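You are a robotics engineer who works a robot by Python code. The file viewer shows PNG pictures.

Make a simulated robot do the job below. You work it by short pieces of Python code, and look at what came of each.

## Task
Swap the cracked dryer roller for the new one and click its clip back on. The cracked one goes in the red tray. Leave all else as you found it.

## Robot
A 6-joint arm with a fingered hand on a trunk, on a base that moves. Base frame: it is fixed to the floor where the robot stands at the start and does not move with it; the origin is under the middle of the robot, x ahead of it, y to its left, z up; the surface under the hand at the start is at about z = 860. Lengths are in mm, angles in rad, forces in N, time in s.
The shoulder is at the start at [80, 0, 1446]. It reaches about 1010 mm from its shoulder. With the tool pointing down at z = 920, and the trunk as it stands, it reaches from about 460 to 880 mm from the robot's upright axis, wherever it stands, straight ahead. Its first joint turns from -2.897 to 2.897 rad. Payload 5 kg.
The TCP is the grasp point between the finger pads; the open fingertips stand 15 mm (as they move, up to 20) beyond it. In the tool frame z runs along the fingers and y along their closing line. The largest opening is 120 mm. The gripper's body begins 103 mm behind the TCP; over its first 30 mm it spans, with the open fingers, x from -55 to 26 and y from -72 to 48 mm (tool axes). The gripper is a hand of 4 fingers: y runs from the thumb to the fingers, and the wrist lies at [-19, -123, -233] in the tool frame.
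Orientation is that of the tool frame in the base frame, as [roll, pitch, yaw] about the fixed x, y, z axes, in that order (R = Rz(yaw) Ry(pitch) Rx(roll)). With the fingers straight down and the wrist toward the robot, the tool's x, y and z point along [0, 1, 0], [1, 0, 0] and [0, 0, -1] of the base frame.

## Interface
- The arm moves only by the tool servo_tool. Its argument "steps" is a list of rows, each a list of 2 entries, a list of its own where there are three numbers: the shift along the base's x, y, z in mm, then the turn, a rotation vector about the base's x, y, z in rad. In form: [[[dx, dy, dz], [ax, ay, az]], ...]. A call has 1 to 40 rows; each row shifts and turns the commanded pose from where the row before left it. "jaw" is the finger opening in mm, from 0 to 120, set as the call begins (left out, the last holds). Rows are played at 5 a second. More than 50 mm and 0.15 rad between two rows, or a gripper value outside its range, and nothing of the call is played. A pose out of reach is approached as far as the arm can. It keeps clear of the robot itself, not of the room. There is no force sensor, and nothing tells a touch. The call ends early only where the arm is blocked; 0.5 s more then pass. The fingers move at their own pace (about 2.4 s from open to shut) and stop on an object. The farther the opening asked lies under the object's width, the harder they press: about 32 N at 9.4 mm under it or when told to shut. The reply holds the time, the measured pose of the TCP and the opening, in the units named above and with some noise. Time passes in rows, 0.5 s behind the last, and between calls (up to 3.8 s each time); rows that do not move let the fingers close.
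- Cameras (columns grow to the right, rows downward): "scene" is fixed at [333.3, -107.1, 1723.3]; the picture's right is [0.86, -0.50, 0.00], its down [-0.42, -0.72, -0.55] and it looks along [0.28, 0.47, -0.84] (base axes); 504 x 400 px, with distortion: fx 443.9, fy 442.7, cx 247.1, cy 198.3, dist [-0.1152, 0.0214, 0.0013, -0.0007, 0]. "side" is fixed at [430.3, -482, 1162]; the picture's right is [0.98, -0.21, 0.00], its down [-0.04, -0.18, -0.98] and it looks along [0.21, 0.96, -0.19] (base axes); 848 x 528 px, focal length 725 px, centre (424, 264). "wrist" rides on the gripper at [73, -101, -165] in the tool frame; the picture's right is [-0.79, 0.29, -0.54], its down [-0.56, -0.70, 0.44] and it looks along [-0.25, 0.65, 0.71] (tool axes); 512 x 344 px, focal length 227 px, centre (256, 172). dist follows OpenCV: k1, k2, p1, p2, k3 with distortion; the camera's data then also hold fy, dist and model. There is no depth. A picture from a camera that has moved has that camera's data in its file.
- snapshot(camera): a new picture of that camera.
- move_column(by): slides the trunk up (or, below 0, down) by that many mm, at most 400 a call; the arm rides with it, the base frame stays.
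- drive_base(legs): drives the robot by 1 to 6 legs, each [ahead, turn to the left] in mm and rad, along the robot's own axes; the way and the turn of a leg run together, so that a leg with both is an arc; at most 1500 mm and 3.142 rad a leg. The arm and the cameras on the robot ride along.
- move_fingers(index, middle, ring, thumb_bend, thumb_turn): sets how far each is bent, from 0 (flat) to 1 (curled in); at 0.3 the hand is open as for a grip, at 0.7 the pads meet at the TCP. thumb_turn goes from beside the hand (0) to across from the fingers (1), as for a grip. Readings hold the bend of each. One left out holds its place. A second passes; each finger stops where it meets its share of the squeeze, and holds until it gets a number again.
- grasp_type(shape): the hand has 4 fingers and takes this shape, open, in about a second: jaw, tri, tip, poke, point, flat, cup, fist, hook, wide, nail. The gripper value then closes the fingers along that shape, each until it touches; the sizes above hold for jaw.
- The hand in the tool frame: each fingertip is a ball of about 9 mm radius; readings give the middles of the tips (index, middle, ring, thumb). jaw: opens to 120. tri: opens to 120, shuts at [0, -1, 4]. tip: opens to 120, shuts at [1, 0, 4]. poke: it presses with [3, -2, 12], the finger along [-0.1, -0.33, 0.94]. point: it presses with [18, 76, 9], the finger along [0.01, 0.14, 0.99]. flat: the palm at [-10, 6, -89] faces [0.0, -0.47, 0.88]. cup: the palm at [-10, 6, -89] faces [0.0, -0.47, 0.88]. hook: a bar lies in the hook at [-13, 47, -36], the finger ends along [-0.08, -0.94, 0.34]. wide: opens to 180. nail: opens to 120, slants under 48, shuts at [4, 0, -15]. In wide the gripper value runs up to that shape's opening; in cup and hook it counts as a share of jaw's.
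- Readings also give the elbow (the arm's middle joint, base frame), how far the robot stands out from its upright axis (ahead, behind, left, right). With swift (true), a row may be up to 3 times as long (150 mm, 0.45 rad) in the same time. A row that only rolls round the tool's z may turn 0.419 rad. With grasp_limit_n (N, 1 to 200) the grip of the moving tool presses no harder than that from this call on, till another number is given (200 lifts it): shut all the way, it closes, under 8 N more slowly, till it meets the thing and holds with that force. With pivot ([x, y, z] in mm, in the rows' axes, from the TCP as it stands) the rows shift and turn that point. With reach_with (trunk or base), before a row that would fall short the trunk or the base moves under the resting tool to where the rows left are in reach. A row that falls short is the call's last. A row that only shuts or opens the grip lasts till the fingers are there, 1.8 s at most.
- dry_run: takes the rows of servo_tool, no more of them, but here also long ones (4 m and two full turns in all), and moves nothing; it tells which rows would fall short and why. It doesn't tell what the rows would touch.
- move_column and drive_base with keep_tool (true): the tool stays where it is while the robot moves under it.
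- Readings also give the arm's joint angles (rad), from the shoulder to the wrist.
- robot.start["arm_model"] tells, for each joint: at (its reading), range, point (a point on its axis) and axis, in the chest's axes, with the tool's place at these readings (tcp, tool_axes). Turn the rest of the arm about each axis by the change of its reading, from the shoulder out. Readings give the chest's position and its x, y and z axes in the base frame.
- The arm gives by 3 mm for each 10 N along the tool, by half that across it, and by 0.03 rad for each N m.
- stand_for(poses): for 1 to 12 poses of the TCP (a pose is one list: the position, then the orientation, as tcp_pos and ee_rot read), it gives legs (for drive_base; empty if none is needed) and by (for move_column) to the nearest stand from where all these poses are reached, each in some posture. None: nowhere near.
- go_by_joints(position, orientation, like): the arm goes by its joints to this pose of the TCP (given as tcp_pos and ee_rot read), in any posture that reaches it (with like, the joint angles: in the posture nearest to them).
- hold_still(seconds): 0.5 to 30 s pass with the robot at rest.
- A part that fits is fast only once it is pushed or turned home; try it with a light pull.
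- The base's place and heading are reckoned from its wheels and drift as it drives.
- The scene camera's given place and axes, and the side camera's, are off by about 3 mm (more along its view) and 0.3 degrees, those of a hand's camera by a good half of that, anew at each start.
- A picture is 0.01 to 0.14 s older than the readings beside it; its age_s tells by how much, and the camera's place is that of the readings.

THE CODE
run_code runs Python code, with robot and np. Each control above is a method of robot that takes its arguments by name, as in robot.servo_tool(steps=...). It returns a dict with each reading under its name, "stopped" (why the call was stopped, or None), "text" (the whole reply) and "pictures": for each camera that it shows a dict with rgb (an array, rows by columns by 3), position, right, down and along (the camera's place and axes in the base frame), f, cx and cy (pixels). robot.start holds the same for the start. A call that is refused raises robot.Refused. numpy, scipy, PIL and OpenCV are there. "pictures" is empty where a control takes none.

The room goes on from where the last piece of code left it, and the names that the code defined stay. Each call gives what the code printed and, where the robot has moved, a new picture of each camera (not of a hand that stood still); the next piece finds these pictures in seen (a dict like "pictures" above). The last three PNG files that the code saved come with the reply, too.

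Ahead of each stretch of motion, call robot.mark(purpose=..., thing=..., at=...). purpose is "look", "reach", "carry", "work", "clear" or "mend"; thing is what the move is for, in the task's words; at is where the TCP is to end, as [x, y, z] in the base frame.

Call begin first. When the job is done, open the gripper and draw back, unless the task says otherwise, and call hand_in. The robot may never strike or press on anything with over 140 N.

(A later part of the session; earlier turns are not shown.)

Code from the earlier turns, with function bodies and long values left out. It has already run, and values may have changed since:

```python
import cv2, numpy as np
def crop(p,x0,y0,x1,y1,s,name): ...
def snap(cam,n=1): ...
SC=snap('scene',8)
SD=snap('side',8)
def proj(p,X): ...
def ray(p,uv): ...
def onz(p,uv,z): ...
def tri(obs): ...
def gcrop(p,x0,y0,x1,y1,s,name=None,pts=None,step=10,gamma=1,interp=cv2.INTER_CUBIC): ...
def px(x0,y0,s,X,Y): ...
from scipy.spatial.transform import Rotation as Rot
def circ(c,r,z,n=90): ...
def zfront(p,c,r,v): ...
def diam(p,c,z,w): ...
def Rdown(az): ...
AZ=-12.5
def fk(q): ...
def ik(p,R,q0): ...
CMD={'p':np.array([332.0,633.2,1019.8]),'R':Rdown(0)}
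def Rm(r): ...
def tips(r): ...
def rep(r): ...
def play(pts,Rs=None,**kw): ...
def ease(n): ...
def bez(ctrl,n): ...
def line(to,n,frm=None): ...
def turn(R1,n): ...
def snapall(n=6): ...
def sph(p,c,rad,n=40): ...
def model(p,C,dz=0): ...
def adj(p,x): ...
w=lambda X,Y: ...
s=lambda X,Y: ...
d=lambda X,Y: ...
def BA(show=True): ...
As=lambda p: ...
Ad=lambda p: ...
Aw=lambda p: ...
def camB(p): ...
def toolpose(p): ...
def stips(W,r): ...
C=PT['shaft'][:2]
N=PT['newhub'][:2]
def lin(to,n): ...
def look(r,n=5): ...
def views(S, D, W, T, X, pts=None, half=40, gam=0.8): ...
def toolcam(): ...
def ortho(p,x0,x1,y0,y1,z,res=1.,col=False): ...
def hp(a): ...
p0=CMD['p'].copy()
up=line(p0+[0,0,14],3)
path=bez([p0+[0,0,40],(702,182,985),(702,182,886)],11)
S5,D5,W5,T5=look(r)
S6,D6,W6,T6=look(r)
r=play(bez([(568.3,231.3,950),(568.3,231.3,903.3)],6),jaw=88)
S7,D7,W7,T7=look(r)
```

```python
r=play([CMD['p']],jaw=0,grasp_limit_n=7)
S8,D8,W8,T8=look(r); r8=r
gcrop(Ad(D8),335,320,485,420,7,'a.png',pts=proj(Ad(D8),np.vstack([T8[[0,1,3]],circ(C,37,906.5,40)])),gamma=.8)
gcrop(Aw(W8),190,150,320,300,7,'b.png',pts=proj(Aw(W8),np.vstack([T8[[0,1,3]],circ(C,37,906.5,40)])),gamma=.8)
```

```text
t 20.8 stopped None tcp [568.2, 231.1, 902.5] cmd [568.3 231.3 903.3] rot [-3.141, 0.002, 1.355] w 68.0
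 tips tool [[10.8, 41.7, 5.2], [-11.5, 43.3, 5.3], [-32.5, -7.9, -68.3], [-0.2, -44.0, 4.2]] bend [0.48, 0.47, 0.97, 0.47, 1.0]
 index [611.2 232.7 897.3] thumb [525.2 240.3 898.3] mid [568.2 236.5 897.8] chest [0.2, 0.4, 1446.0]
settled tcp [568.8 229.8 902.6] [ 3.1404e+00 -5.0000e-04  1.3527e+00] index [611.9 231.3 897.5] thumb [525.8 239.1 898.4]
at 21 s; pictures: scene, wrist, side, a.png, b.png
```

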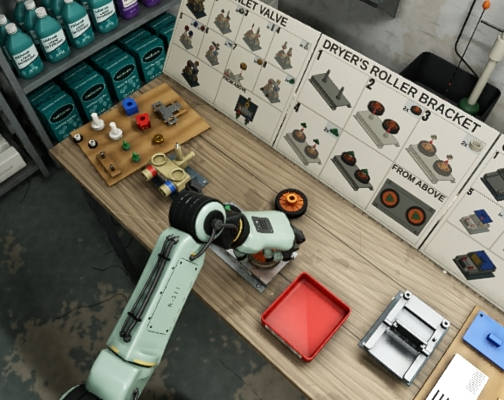

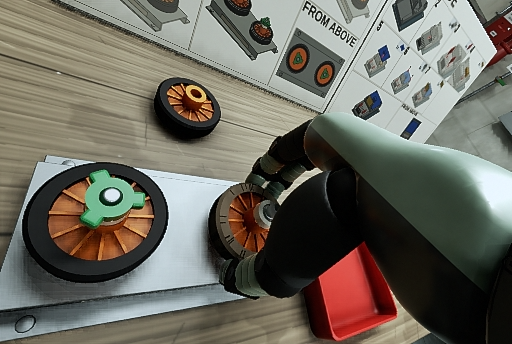

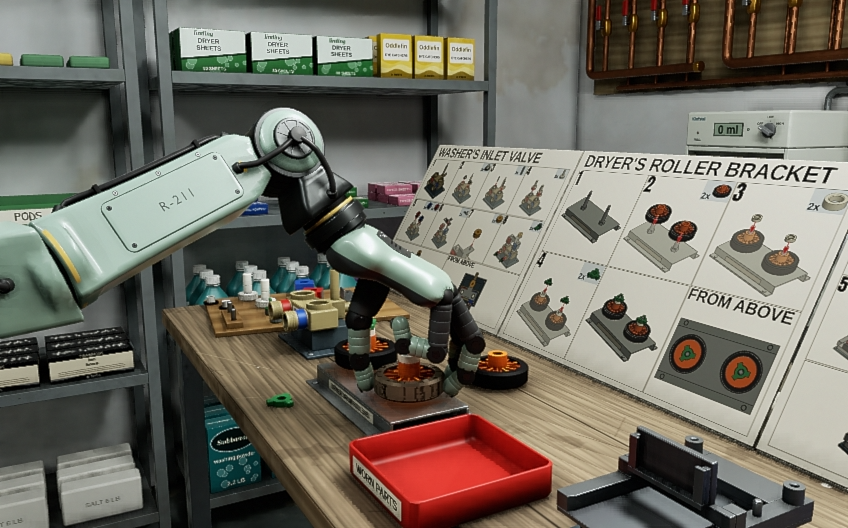

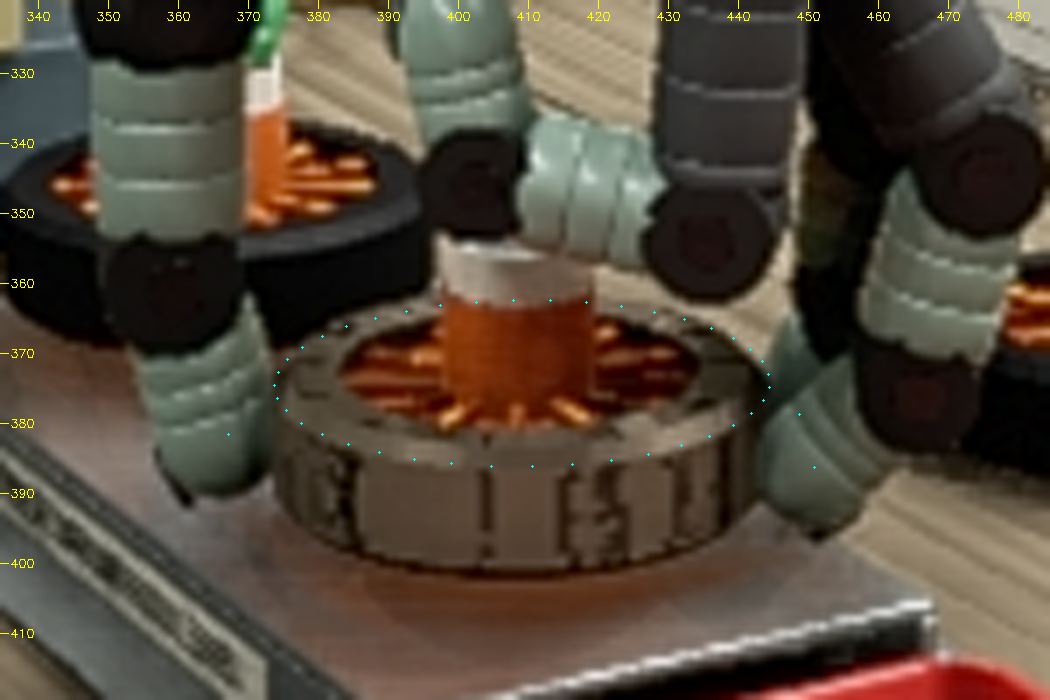

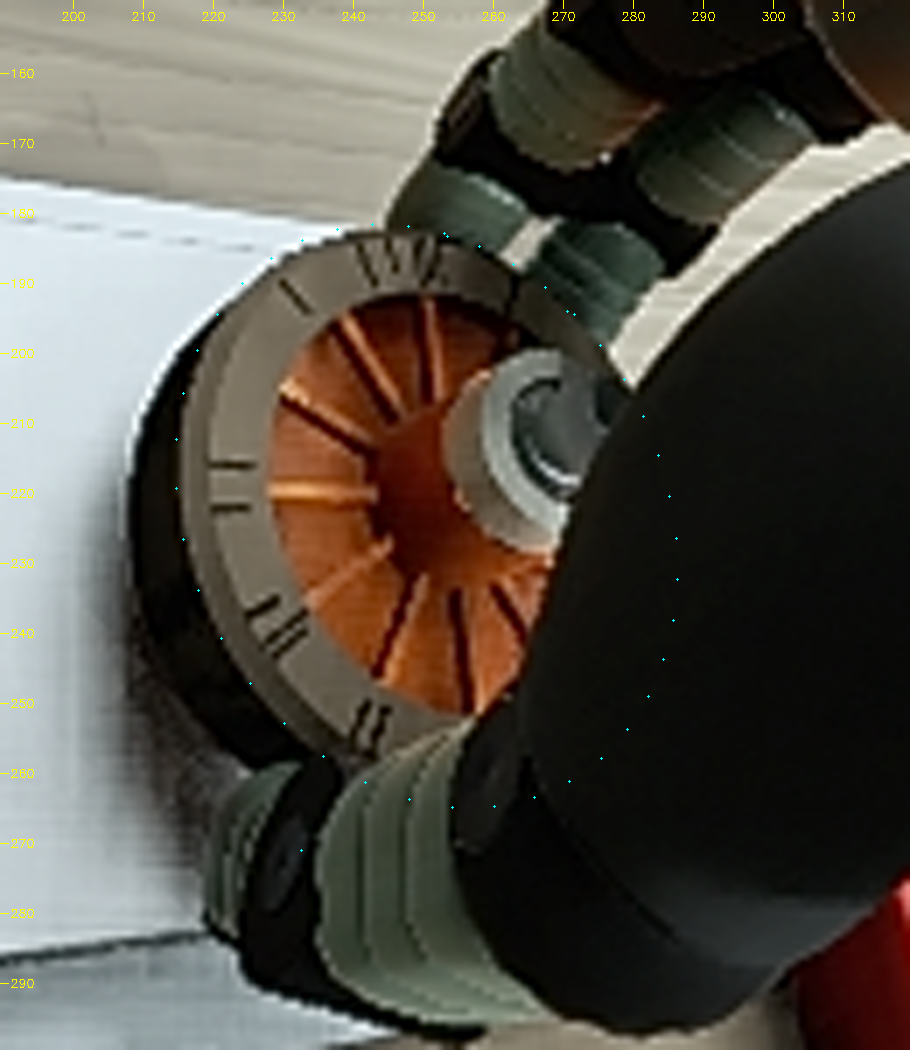

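```python
robot.mark(purpose='carry',thing='cracked roller',at=[574,76,879])
r=play(lin(CMD['p']+[0,0,42],8))
S9,D9,W9,T9=look(r); r9=r
gcrop(Ad(D9),335,285,485,405,7,'a.png',pts=proj(Ad(D9),np.vstack([T9[[0,1,3]],circ(C,37,906.5+42,40)])),gamma=.8)
gcrop(Aw(W9),190,150,320,300,7,'b.png',gamma=.8)
gcrop(SC,255,265,357,368,10,'c.png')
```

```text
t 22.8 stopped None tcp [569.1, 231.0, 945.0] cmd [568.3 231.3 945.3] rot [-3.141, 0.002, 1.355] w 66.5
 tips tool [[12.8, 42.4, 5.3], [-10.7, 42.2, 5.3], [-34.7, -4.7, -78.0], [-0.3, -43.6, 2.5]] bend [0.48, 0.48, 1.0, 0.48, 1.0]
 index [613.3 234.4 939.6] thumb [526.4 240.  942.5] mid [569.8 237.2 941.1] chest [0.5, 0.5, 1446.0]
settled tcp [569.3 230.5 944.4] [ 3.1394e+00 -2.0000e-03  1.3516e+00] index [613.5 233.8 939.2] thumb [526.7 239.7 941.8]
at 23 s; pictures: scene, wrist, side, a.png, b.png, c.png
```

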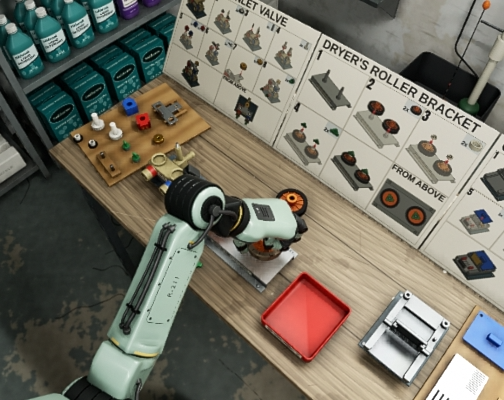

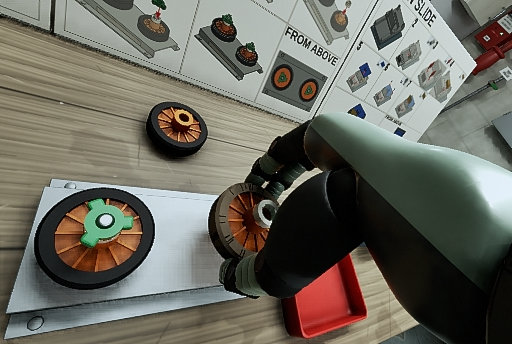

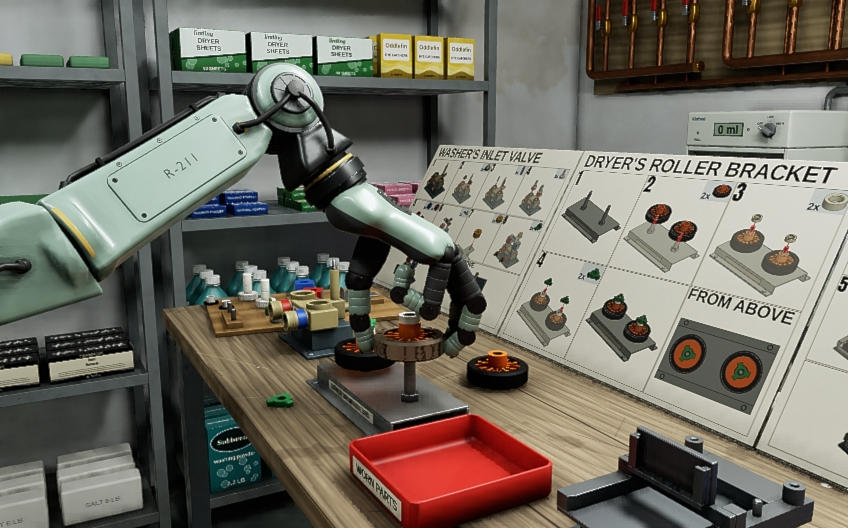

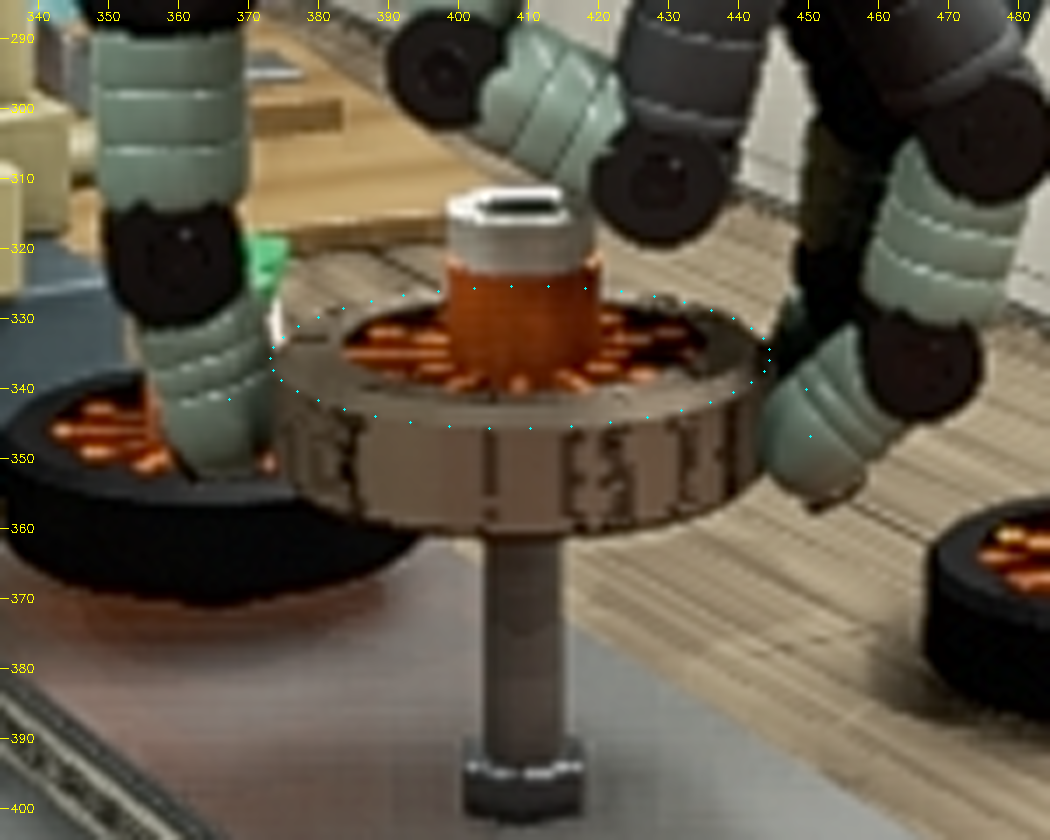

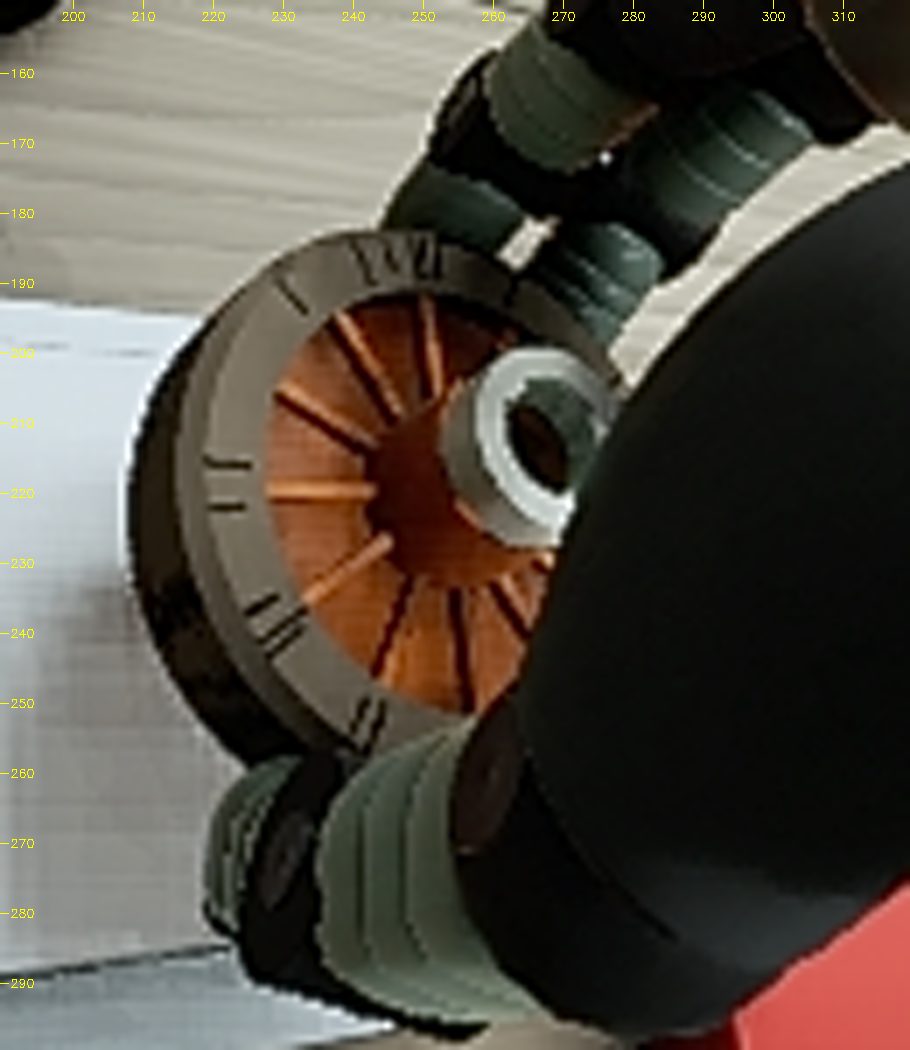

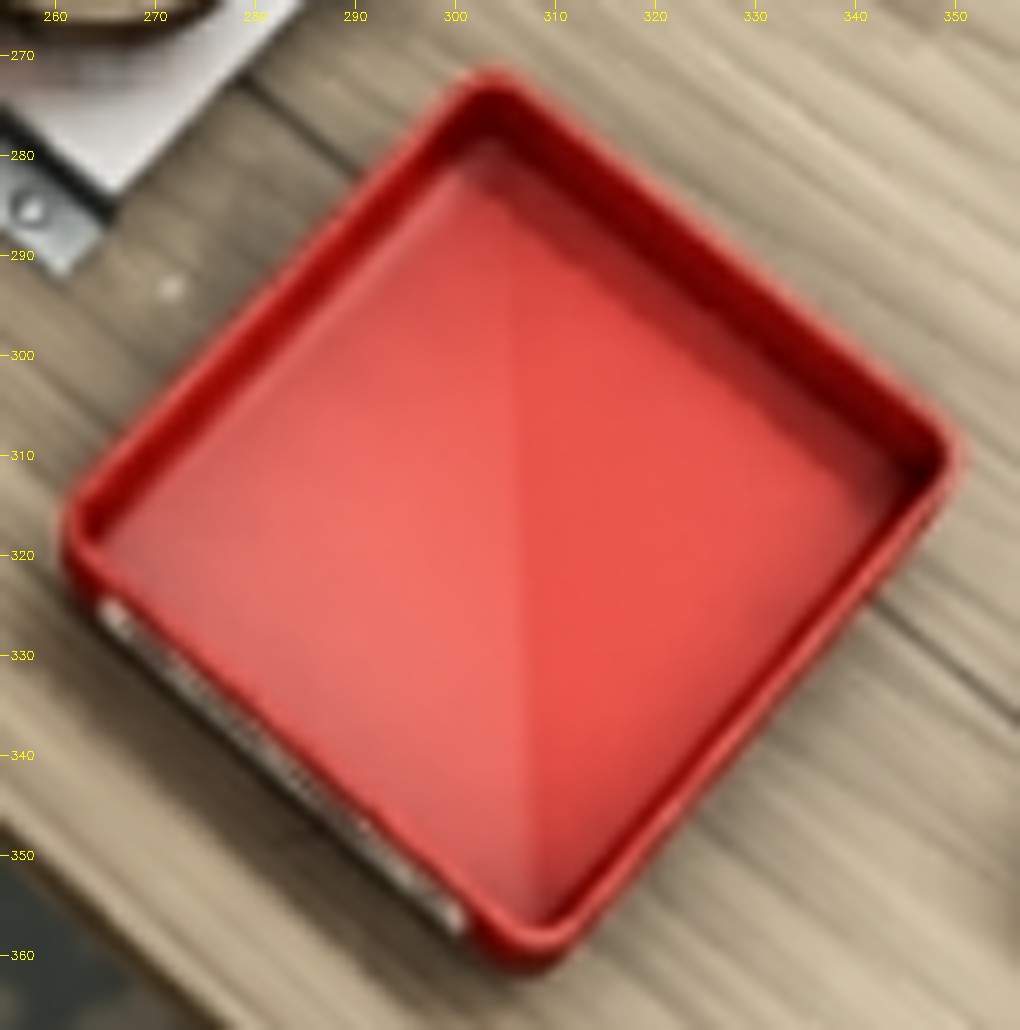

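```python
t=lambda X,Y:px(255,265,10,X,Y)
X,e=tri([(As(SC),t(492,76)),(Ad(SD),(473.5,414))]); print(X,e)
zr=X[2]
cs=[onz(As(SC),t(*c),zr) for c in [(492,76),(955,450),(540,942),(68,522)]]
print(np.round(cs,1),np.mean(cs,0))
# inner floor edge, far and left walls
for zf in (859,861,863):
    print(zf,[onz(As(SC),t(*c),zf).round(1) for c in [(700,322),(280,345)]])
print('rim mid far/left',[onz(As(SC),t(*c),zr).round(1) for c in [(720,250),(275,290)]])
gcrop(SD,340,405,560,528,5,'a.png')
```

```text
[617.29537741 154.70080647 888.1329534 ] [array([-0.06,  0.02]), array([0.13, 0.01])]
[[617.4 154.7 888.1]
 [651.1  42.  888.1]
 [527.7   5.2 888.1]
 [494.3 118.4 888.1]] [572.64433303  80.06554376 888.1329534 ]
859 [array([633.5,  96.4, 859. ]), array([556.6, 136.2, 859. ])]
861 [array([632.8,  95.9, 861. ]), array([556. , 135.7, 861. ])]
863 [array([632.1,  95.4, 863. ]), array([555.5, 135.1, 863. ])]
rim mid far/left [array([635.6,  99.9, 888.1]), array([554.4, 138.3, 888.1])]
at 23 s; pictures: a.png
```

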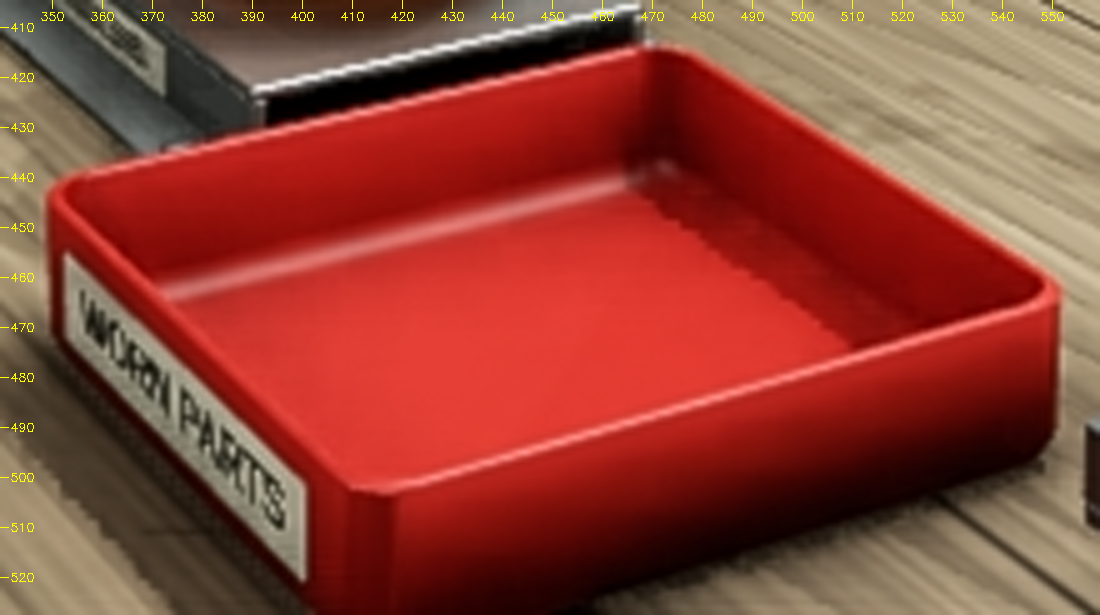

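```python
def sease(n):
    t=np.arange(1,n+1)/n; return 3*t*t-2*t**3
def poly(ctrl,n,rad=15,prof=None):
    # polyline with rounded corners, eased
    c=[CMD['p'].copy()]+[np.array(x,float) for x in ctrl]; P=[c[0]]
    for i in range(1,len(c)-1):
        a=c[i-1]-c[i]; b=c[i+1]-c[i]; rr=rad[i-1] if np.ndim(rad) else rad
        ra=min(rr,np.linalg.norm(a)*(1 if i==1 else .5)); rb=min(rr,np.linalg.norm(b)*(1 if i==len(c)-2 else .5))
        A=c[i]+a/np.linalg.norm(a)*ra; B=c[i]+b/np.linalg.norm(b)*rb
        for t in np.linspace(0,1,20): P.append((1-t)**2*A+2*t*(1-t)*c[i]+t*t*B)
    P.append(c[-1]); P=np.array(P); s=np.r_[0,np.cumsum(np.linalg.norm(np.diff(P,axis=0),axis=1)+1e-9)]; s/=s[-1]
    e=(0.15*np.arange(1,n+1)/n+0.85*sease(n)) if prof is None else prof
    return [np.array([np.interp(x,s,P[:,j]) for j in range(3)]) for x in e]
def turn_between(R1,n,i0,i1):
    v=Rot.from_matrix(R1@CMD['R'].T).as_rotvec(); t=np.clip((np.arange(1,n+1)-i0)/(i1-i0),0,1); t=3*t*t-2*t**3
    return [Rot.from_rotvec(v*e).as_matrix()@CMD['R'] for e in t]
robot.mark(purpose='carry',thing='cracked roller',at=[564.6,83.6,878])
n=24
path=poly([(568.3,231.3,985),(564.6,84,965),(564.6,84,878.3)],n,rad=[22,45])
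print(np.round(path).astype(int).tolist())
r=play(path,turn_between(Rdown(-24.5),n,6,16))
S10,D10,W10,T10=look(r); r10=r
gcrop(D10,340,380,560,528,5,'a.png',gamma=.8)
gcrop(W10,150,110,370,340,5,'b.png',gamma=.8)
gcrop(S10,255,265,357,368,10,'c.png',gamma=.8)
```

```text
[[568, 231, 948], [568, 231, 953], [568, 231, 959], [568, 231, 967], [568, 228, 976], [568, 219, 982], [568, 207, 982], [567, 194, 980], [567, 180, 978], [567, 166, 976], [566, 151, 974], [566, 137, 972], [566, 122, 970], [565, 108, 965], [565, 97, 957], [565, 89, 946], [565, 85, 933], [565, 84, 921], [565, 84, 910], [565, 84, 900], [565, 84, 892], [565, 84, 886], [565, 84, 881], [565, 84, 878]]
t 27.7 stopped None tcp [564.8, 83.6, 879.4] cmd [564.6  84.  878.3] rot [3.139, -0.002, 1.14] w 67.0
 tips tool [[9.6, 42.6, 5.0], [-10.5, 42.5, 4.0], [-34.7, -4.7, -78.0], [-0.3, -43.6, 2.5]] bend [0.48, 0.48, 1.0, 0.48, 1.0]
 index [607.5  74.5 874.5] thumb [525.1 101.5 876.8] mid [566.3  88.  875.7] chest [0.1, 0.3, 1446.1]
settled tcp [563.7  81.2 878.4] [ 3.1381e+00 -1.9000e-03  1.1349e+00] index [606.4  71.9 873.6] thumb [524.1  99.3 875.8]
at 28 s; pictures: scene, wrist, side, a.png, b.png, c.png
```

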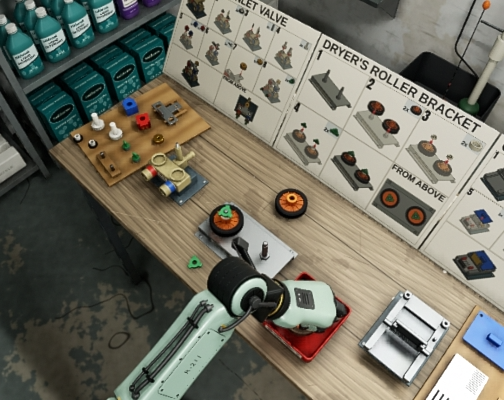

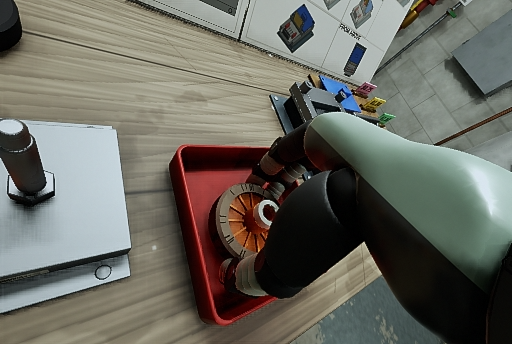

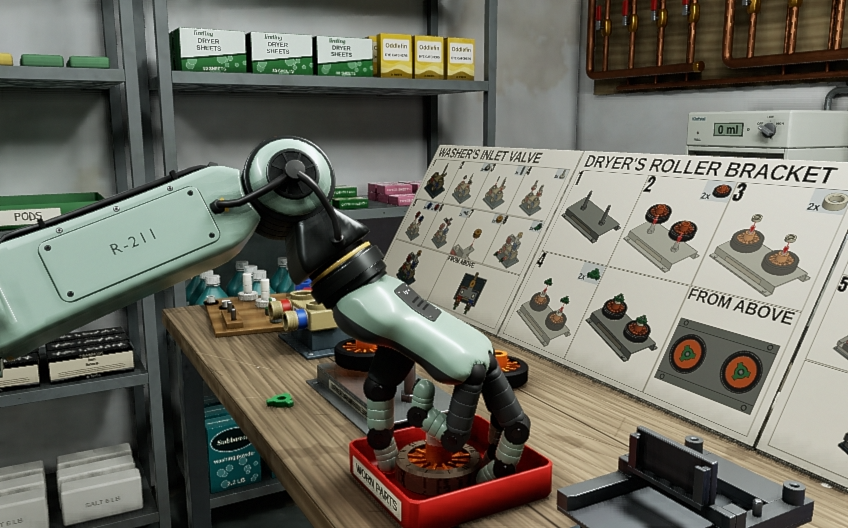

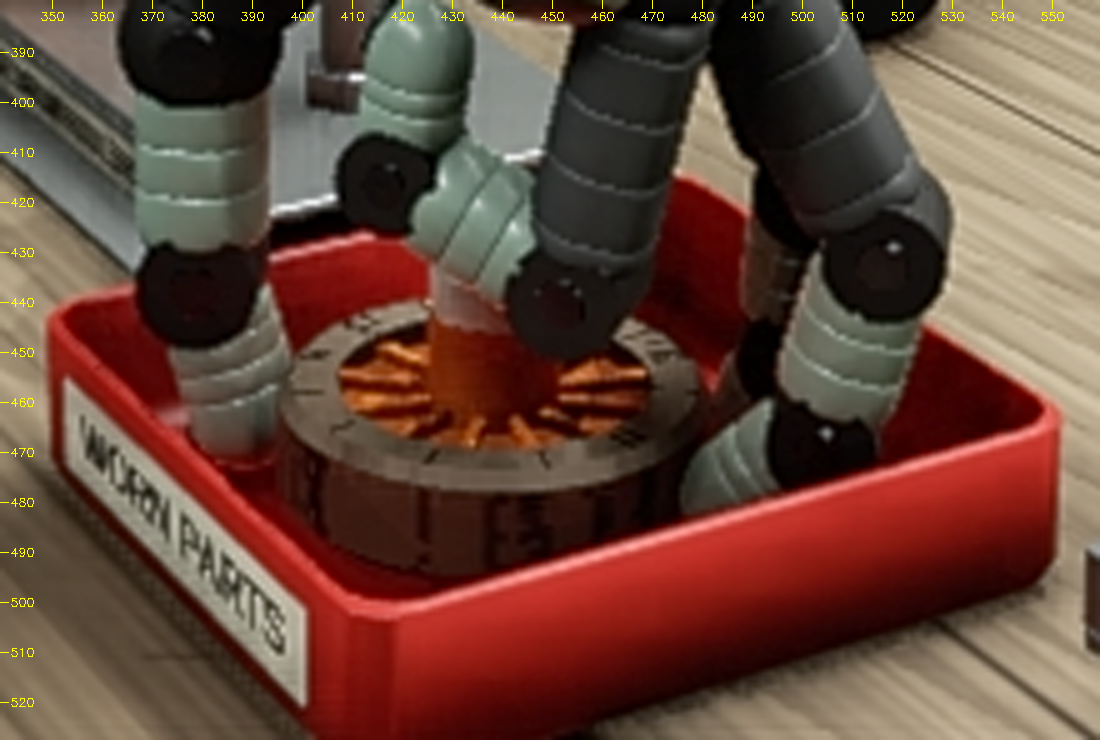

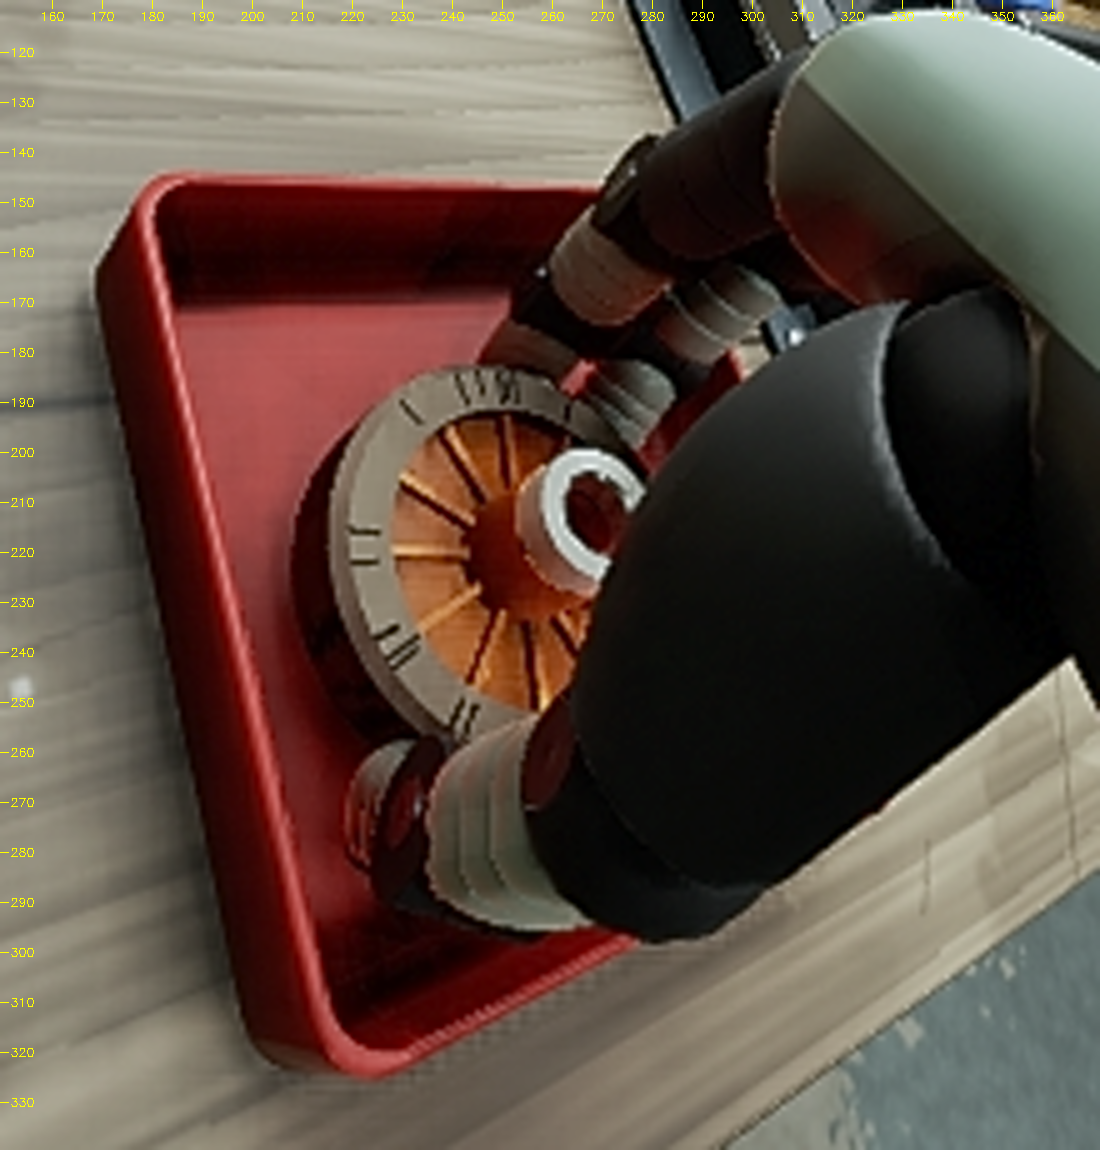

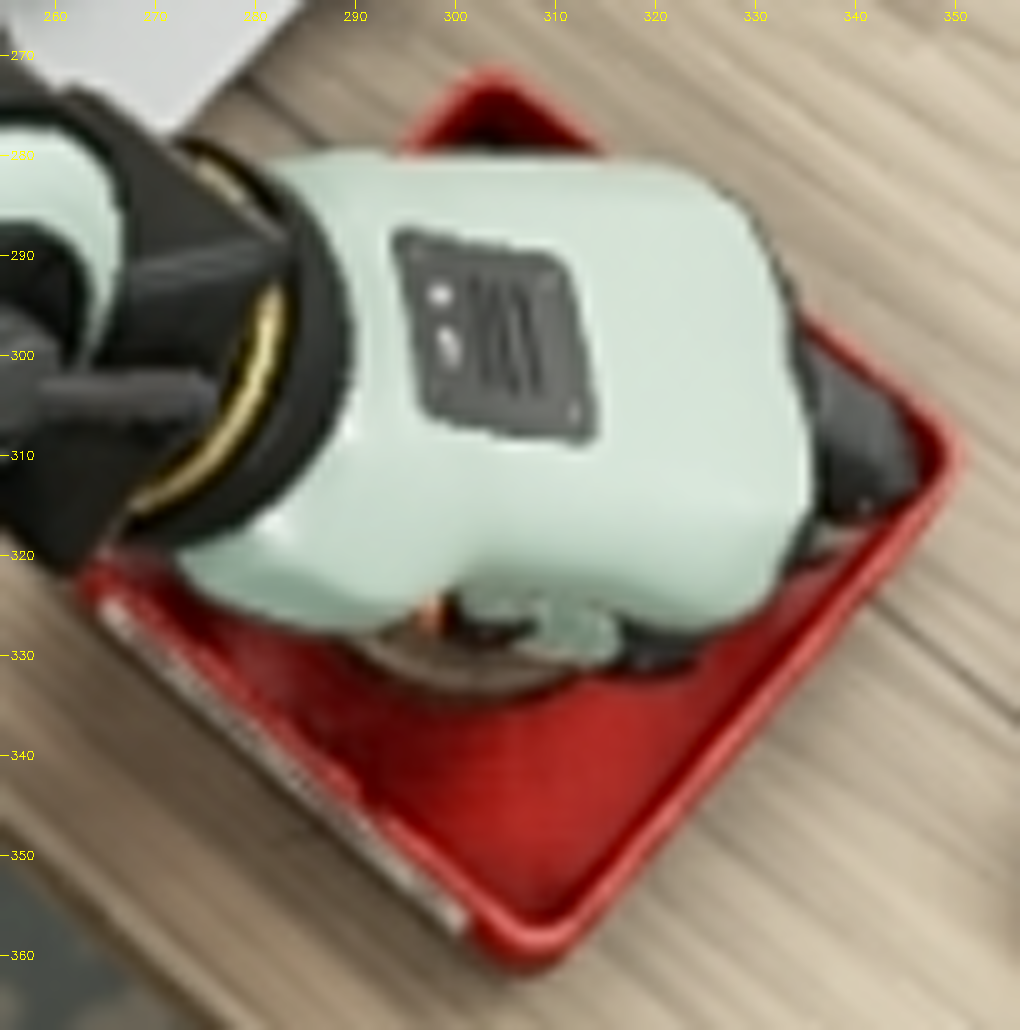

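```python
print('rim top',zfront(Ad(D10),(565,83.3),37,477.6))
robot.mark(purpose='clear',thing='cracked roller',at=[564.6,84,965])
r=play([(564.6,84,877.3)])
r=play([CMD['p']]*2,jaw=78)
Wt=snap('wrist',3); gcrop(Wt,190,150,320,300,7,'a.png',gamma=.8)
```

```text
rim top 882.5887274139972
t 28.1 stopped None tcp [565.0, 83.7, 879.2] cmd [564.6  84.  877.3] rot [3.138, -0.003, 1.14] w 67.0
 tips tool [[9.6, 42.6, 5.0], [-10.5, 42.5, 4.0], [-34.7, -4.7, -78.0], [-0.3, -43.6, 2.5]] bend [0.48, 0.48, 1.0, 0.48, 1.0]
 index [607.7  74.6 874.4] thumb [525.3 101.6 876.5] mid [566.5  88.1 875.5] chest [-0.0, 0.3, 1446.1]
t 29.8 stopped None tcp [563.2, 85.4, 879.1] cmd [564.6  84.  877.3] rot [3.139, -0.002, 1.141] w 74.2
 tips tool [[11.5, 47.4, 5.2], [-11.9, 46.5, 3.7], [-33.1, -8.0, -68.5], [-0.7, -45.0, 4.5]] bend [0.44, 0.45, 0.97, 0.46, 0.99]
 index [611.1  76.1 874. ] thumb [522.  103.5 874.5] mid [566.6  89.8 874.3] chest [-0.0, 0.2, 1446.0]
at 30 s; pictures: scene, wrist, side, a.png
```

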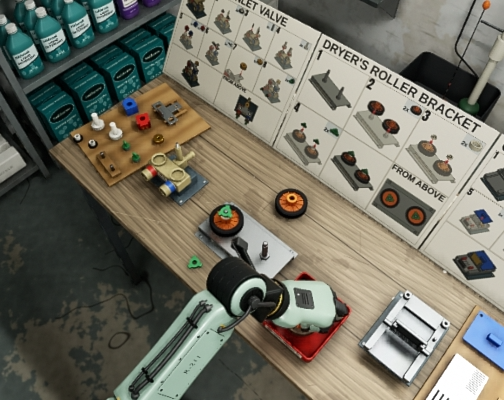

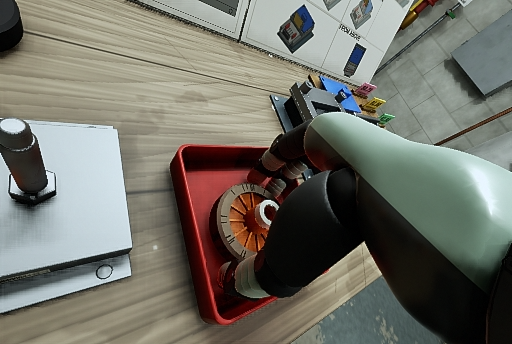

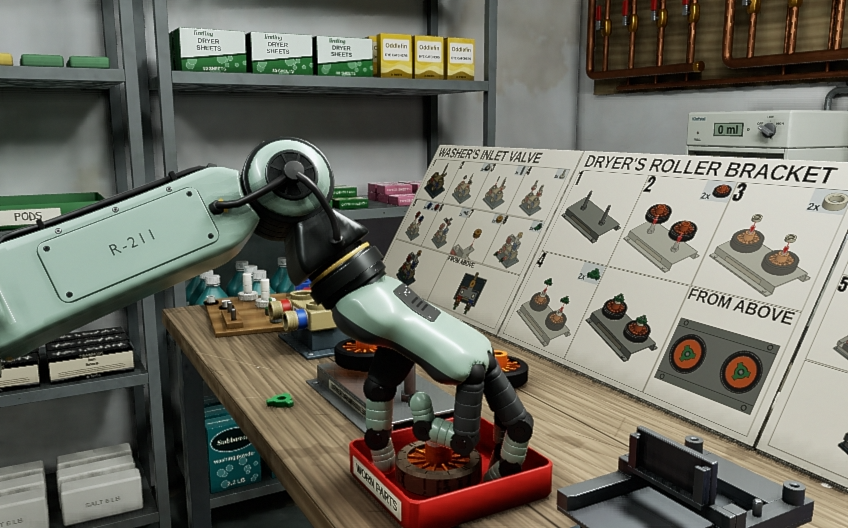

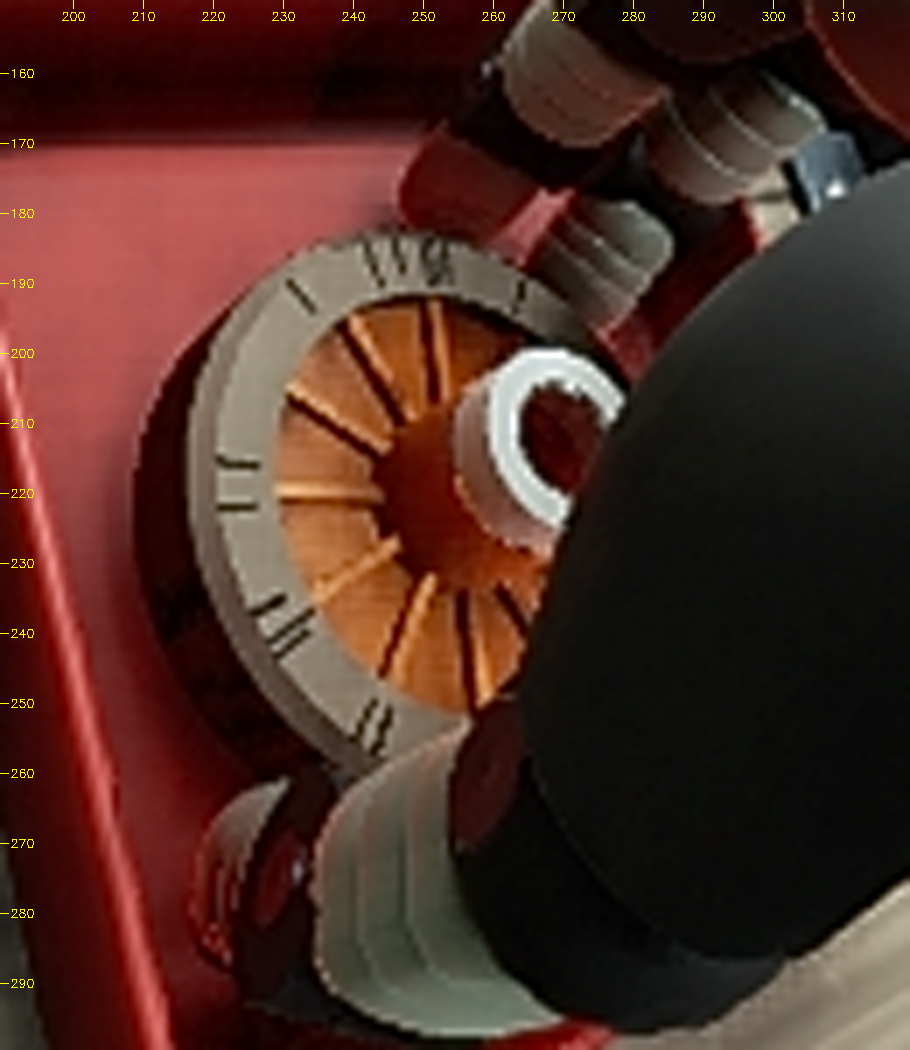

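```python
r=play([(564.6,84,880),(564.6,84,882),(564.6,84,885),(564.6,84,891),(564.6,84,900),(564.6,84,912)],jaw=80)
robot.mark(purpose='reach',thing='new roller',at=[693,317,875.5])
n=16
path=poly([(564.6,84,968),(693.0,317.5,968),(693.0,317.5,876.3)],n,rad=[35,45])
r=play(path,turn_between(Rdown(AZ),n,3,11),jaw=88)
S11,D11,W11,T11=look(r); r11=r
gcrop(Ad(D11),430,310,570,410,7,'a.png',pts=proj(Ad(D11),np.vstack([T11[[0,1,3]],circ(N,37,878,40)])),gamma=.7)
gcrop(Aw(W11),190,150,320,300,7,'b.png',pts=proj(Aw(W11),np.vstack([T11[[0,1,3]],circ(N,37,878,40)])),gamma=.7)
gcrop(D11,380,410,500,510,9,'c.png',gamma=.8)
```

```text
t 31.5 stopped None tcp [563.2, 84.3, 911.2] cmd [564.6  84.  912. ] rot [3.141, -0.002, 1.14] w 79.5
 tips tool [[11.5, 48.6, 5.2], [-11.1, 49.4, 5.0], [-32.6, -7.6, -65.7], [-0.1, -49.8, 4.3]] bend [0.43, 0.43, 0.95, 0.44, 0.99]
 index [612.2  74.5 906.1] thumb [517.9 105.  906.9] mid [565.   89.7 906.5] chest [0.3, 0.3, 1446.0]
t 35.2 stopped None tcp [692.8, 317.2, 875.0] cmd [693.  317.5 876.3] rot [-3.139, -0.003, 1.355] w 87.7
 tips tool [[10.5, 52.9, 4.6], [-11.3, 52.7, 4.1], [-32.6, -7.6, -65.7], [-0.4, -54.2, 3.2]] bend [0.41, 0.41, 0.95, 0.41, 0.99]
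 index [746.7 316.1 870.3] thumb [639.8 328.4 871.9] mid [693.2 322.3 871.1] chest [0.4, 0.4, 1446.0]
settled tcp [694.  316.  875.4] [-3.1416 -0.0064  1.3526] index [748.  314.9 870.9] thumb [641.  327.4 872.2]
at 35 s; pictures: scene, wrist, side, a.png, b.png, c.png
```

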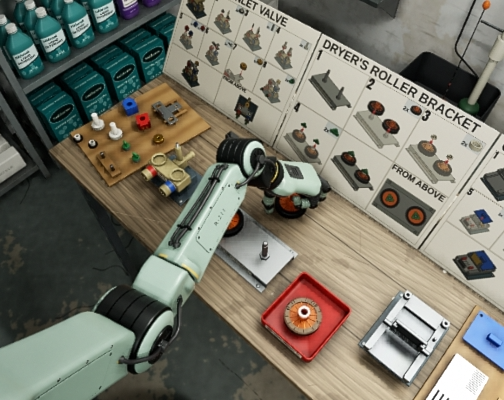

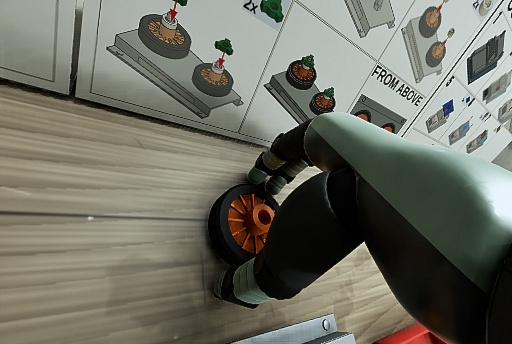

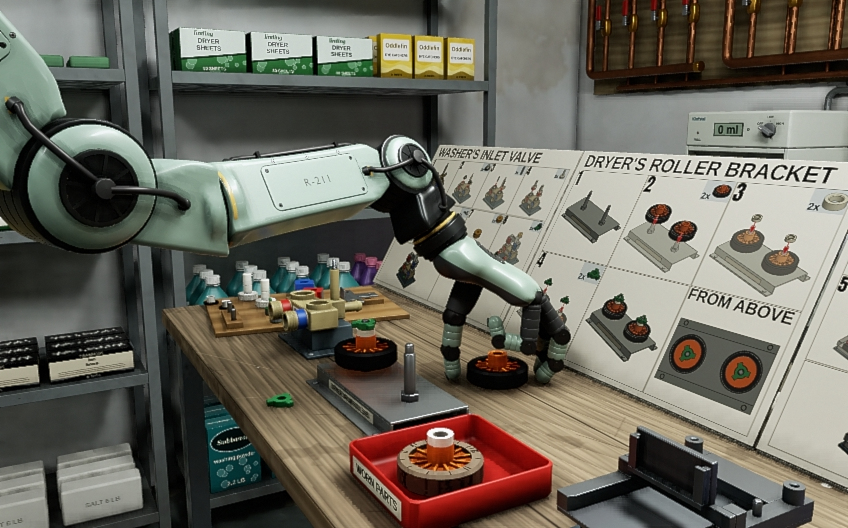

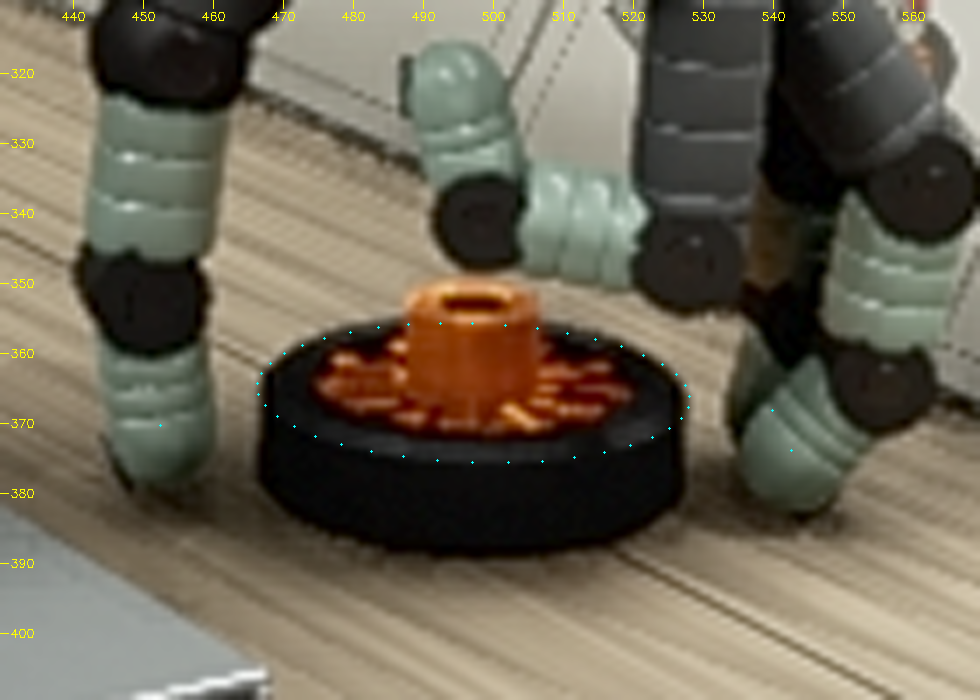

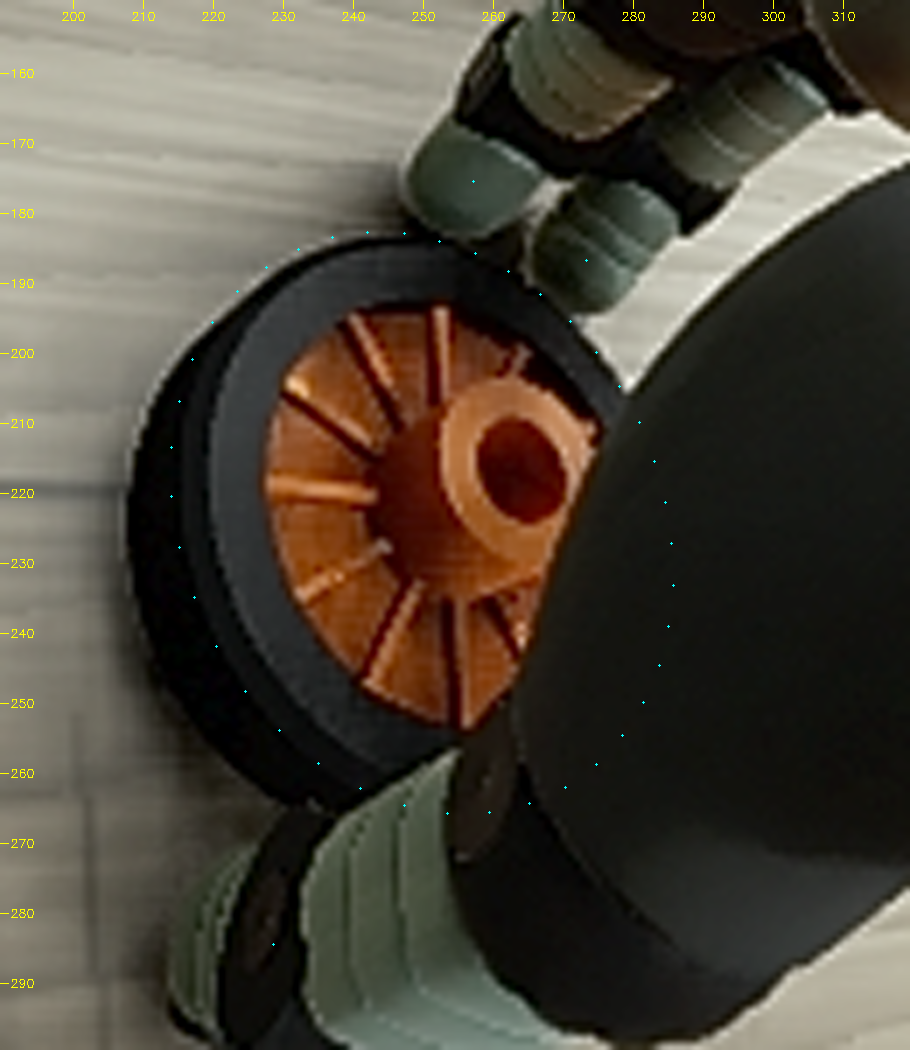

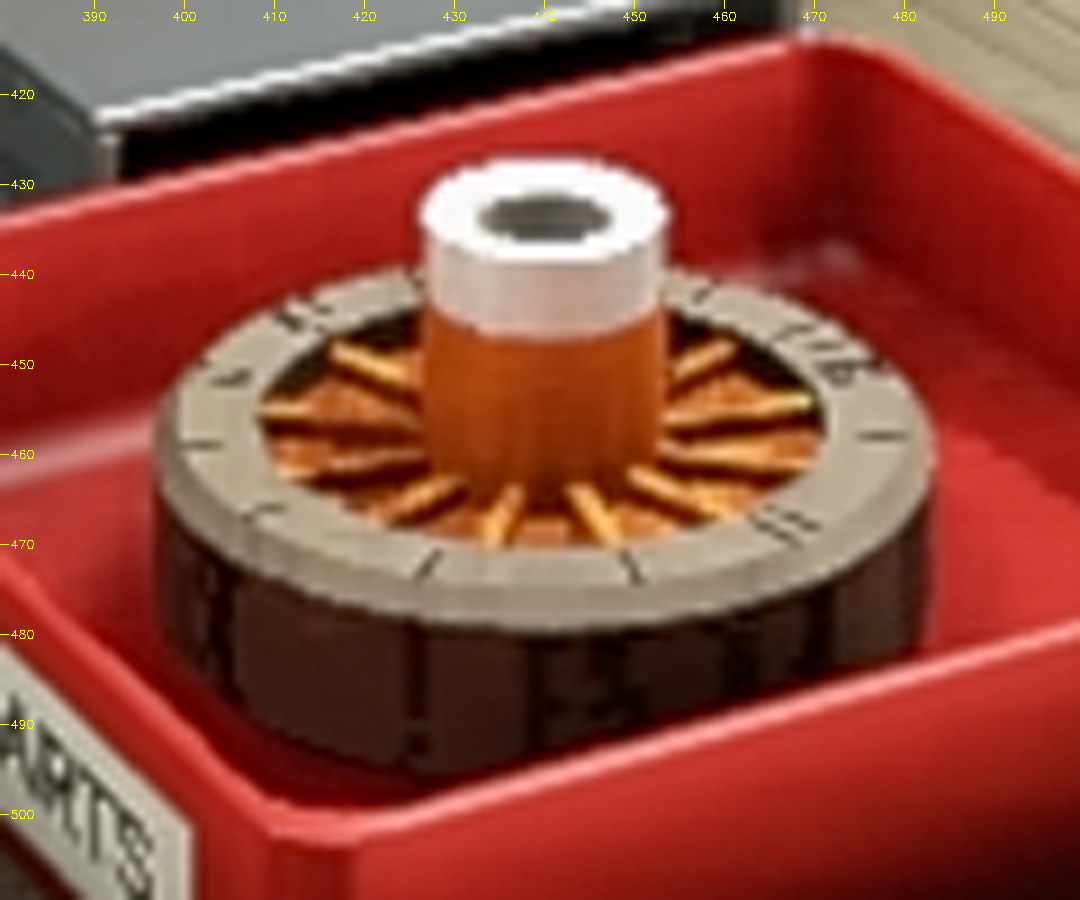

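```python
r=play([CMD['p']+[0,0,0.6]],jaw=0,grasp_limit_n=7)
Wt=snap('wrist',4); gcrop(Wt,190,150,320,300,7,'a.png',gamma=.7)
Dt=snap('side',4); gcrop(Dt,430,310,570,410,7,'b.png',gamma=.7)
```

```text
t 36.5 stopped None tcp [693.8, 316.7, 876.1] cmd [693.  317.5 876.9] rot [-3.139, -0.003, 1.355] w 68.3
 tips tool [[11.0, 41.4, 4.9], [-10.9, 40.5, 4.4], [-33.3, -8.2, -67.2], [0.2, -46.4, 4.3]] bend [0.49, 0.48, 0.96, 0.46, 1.0]
 index [736.6 318.6 871.1] thumb [648.5 326.8 871.9] mid [692.5 322.7 871.5] chest [0.3, 0.5, 1446.0]
at 36 s; pictures: scene, wrist, side, a.png, b.png
```

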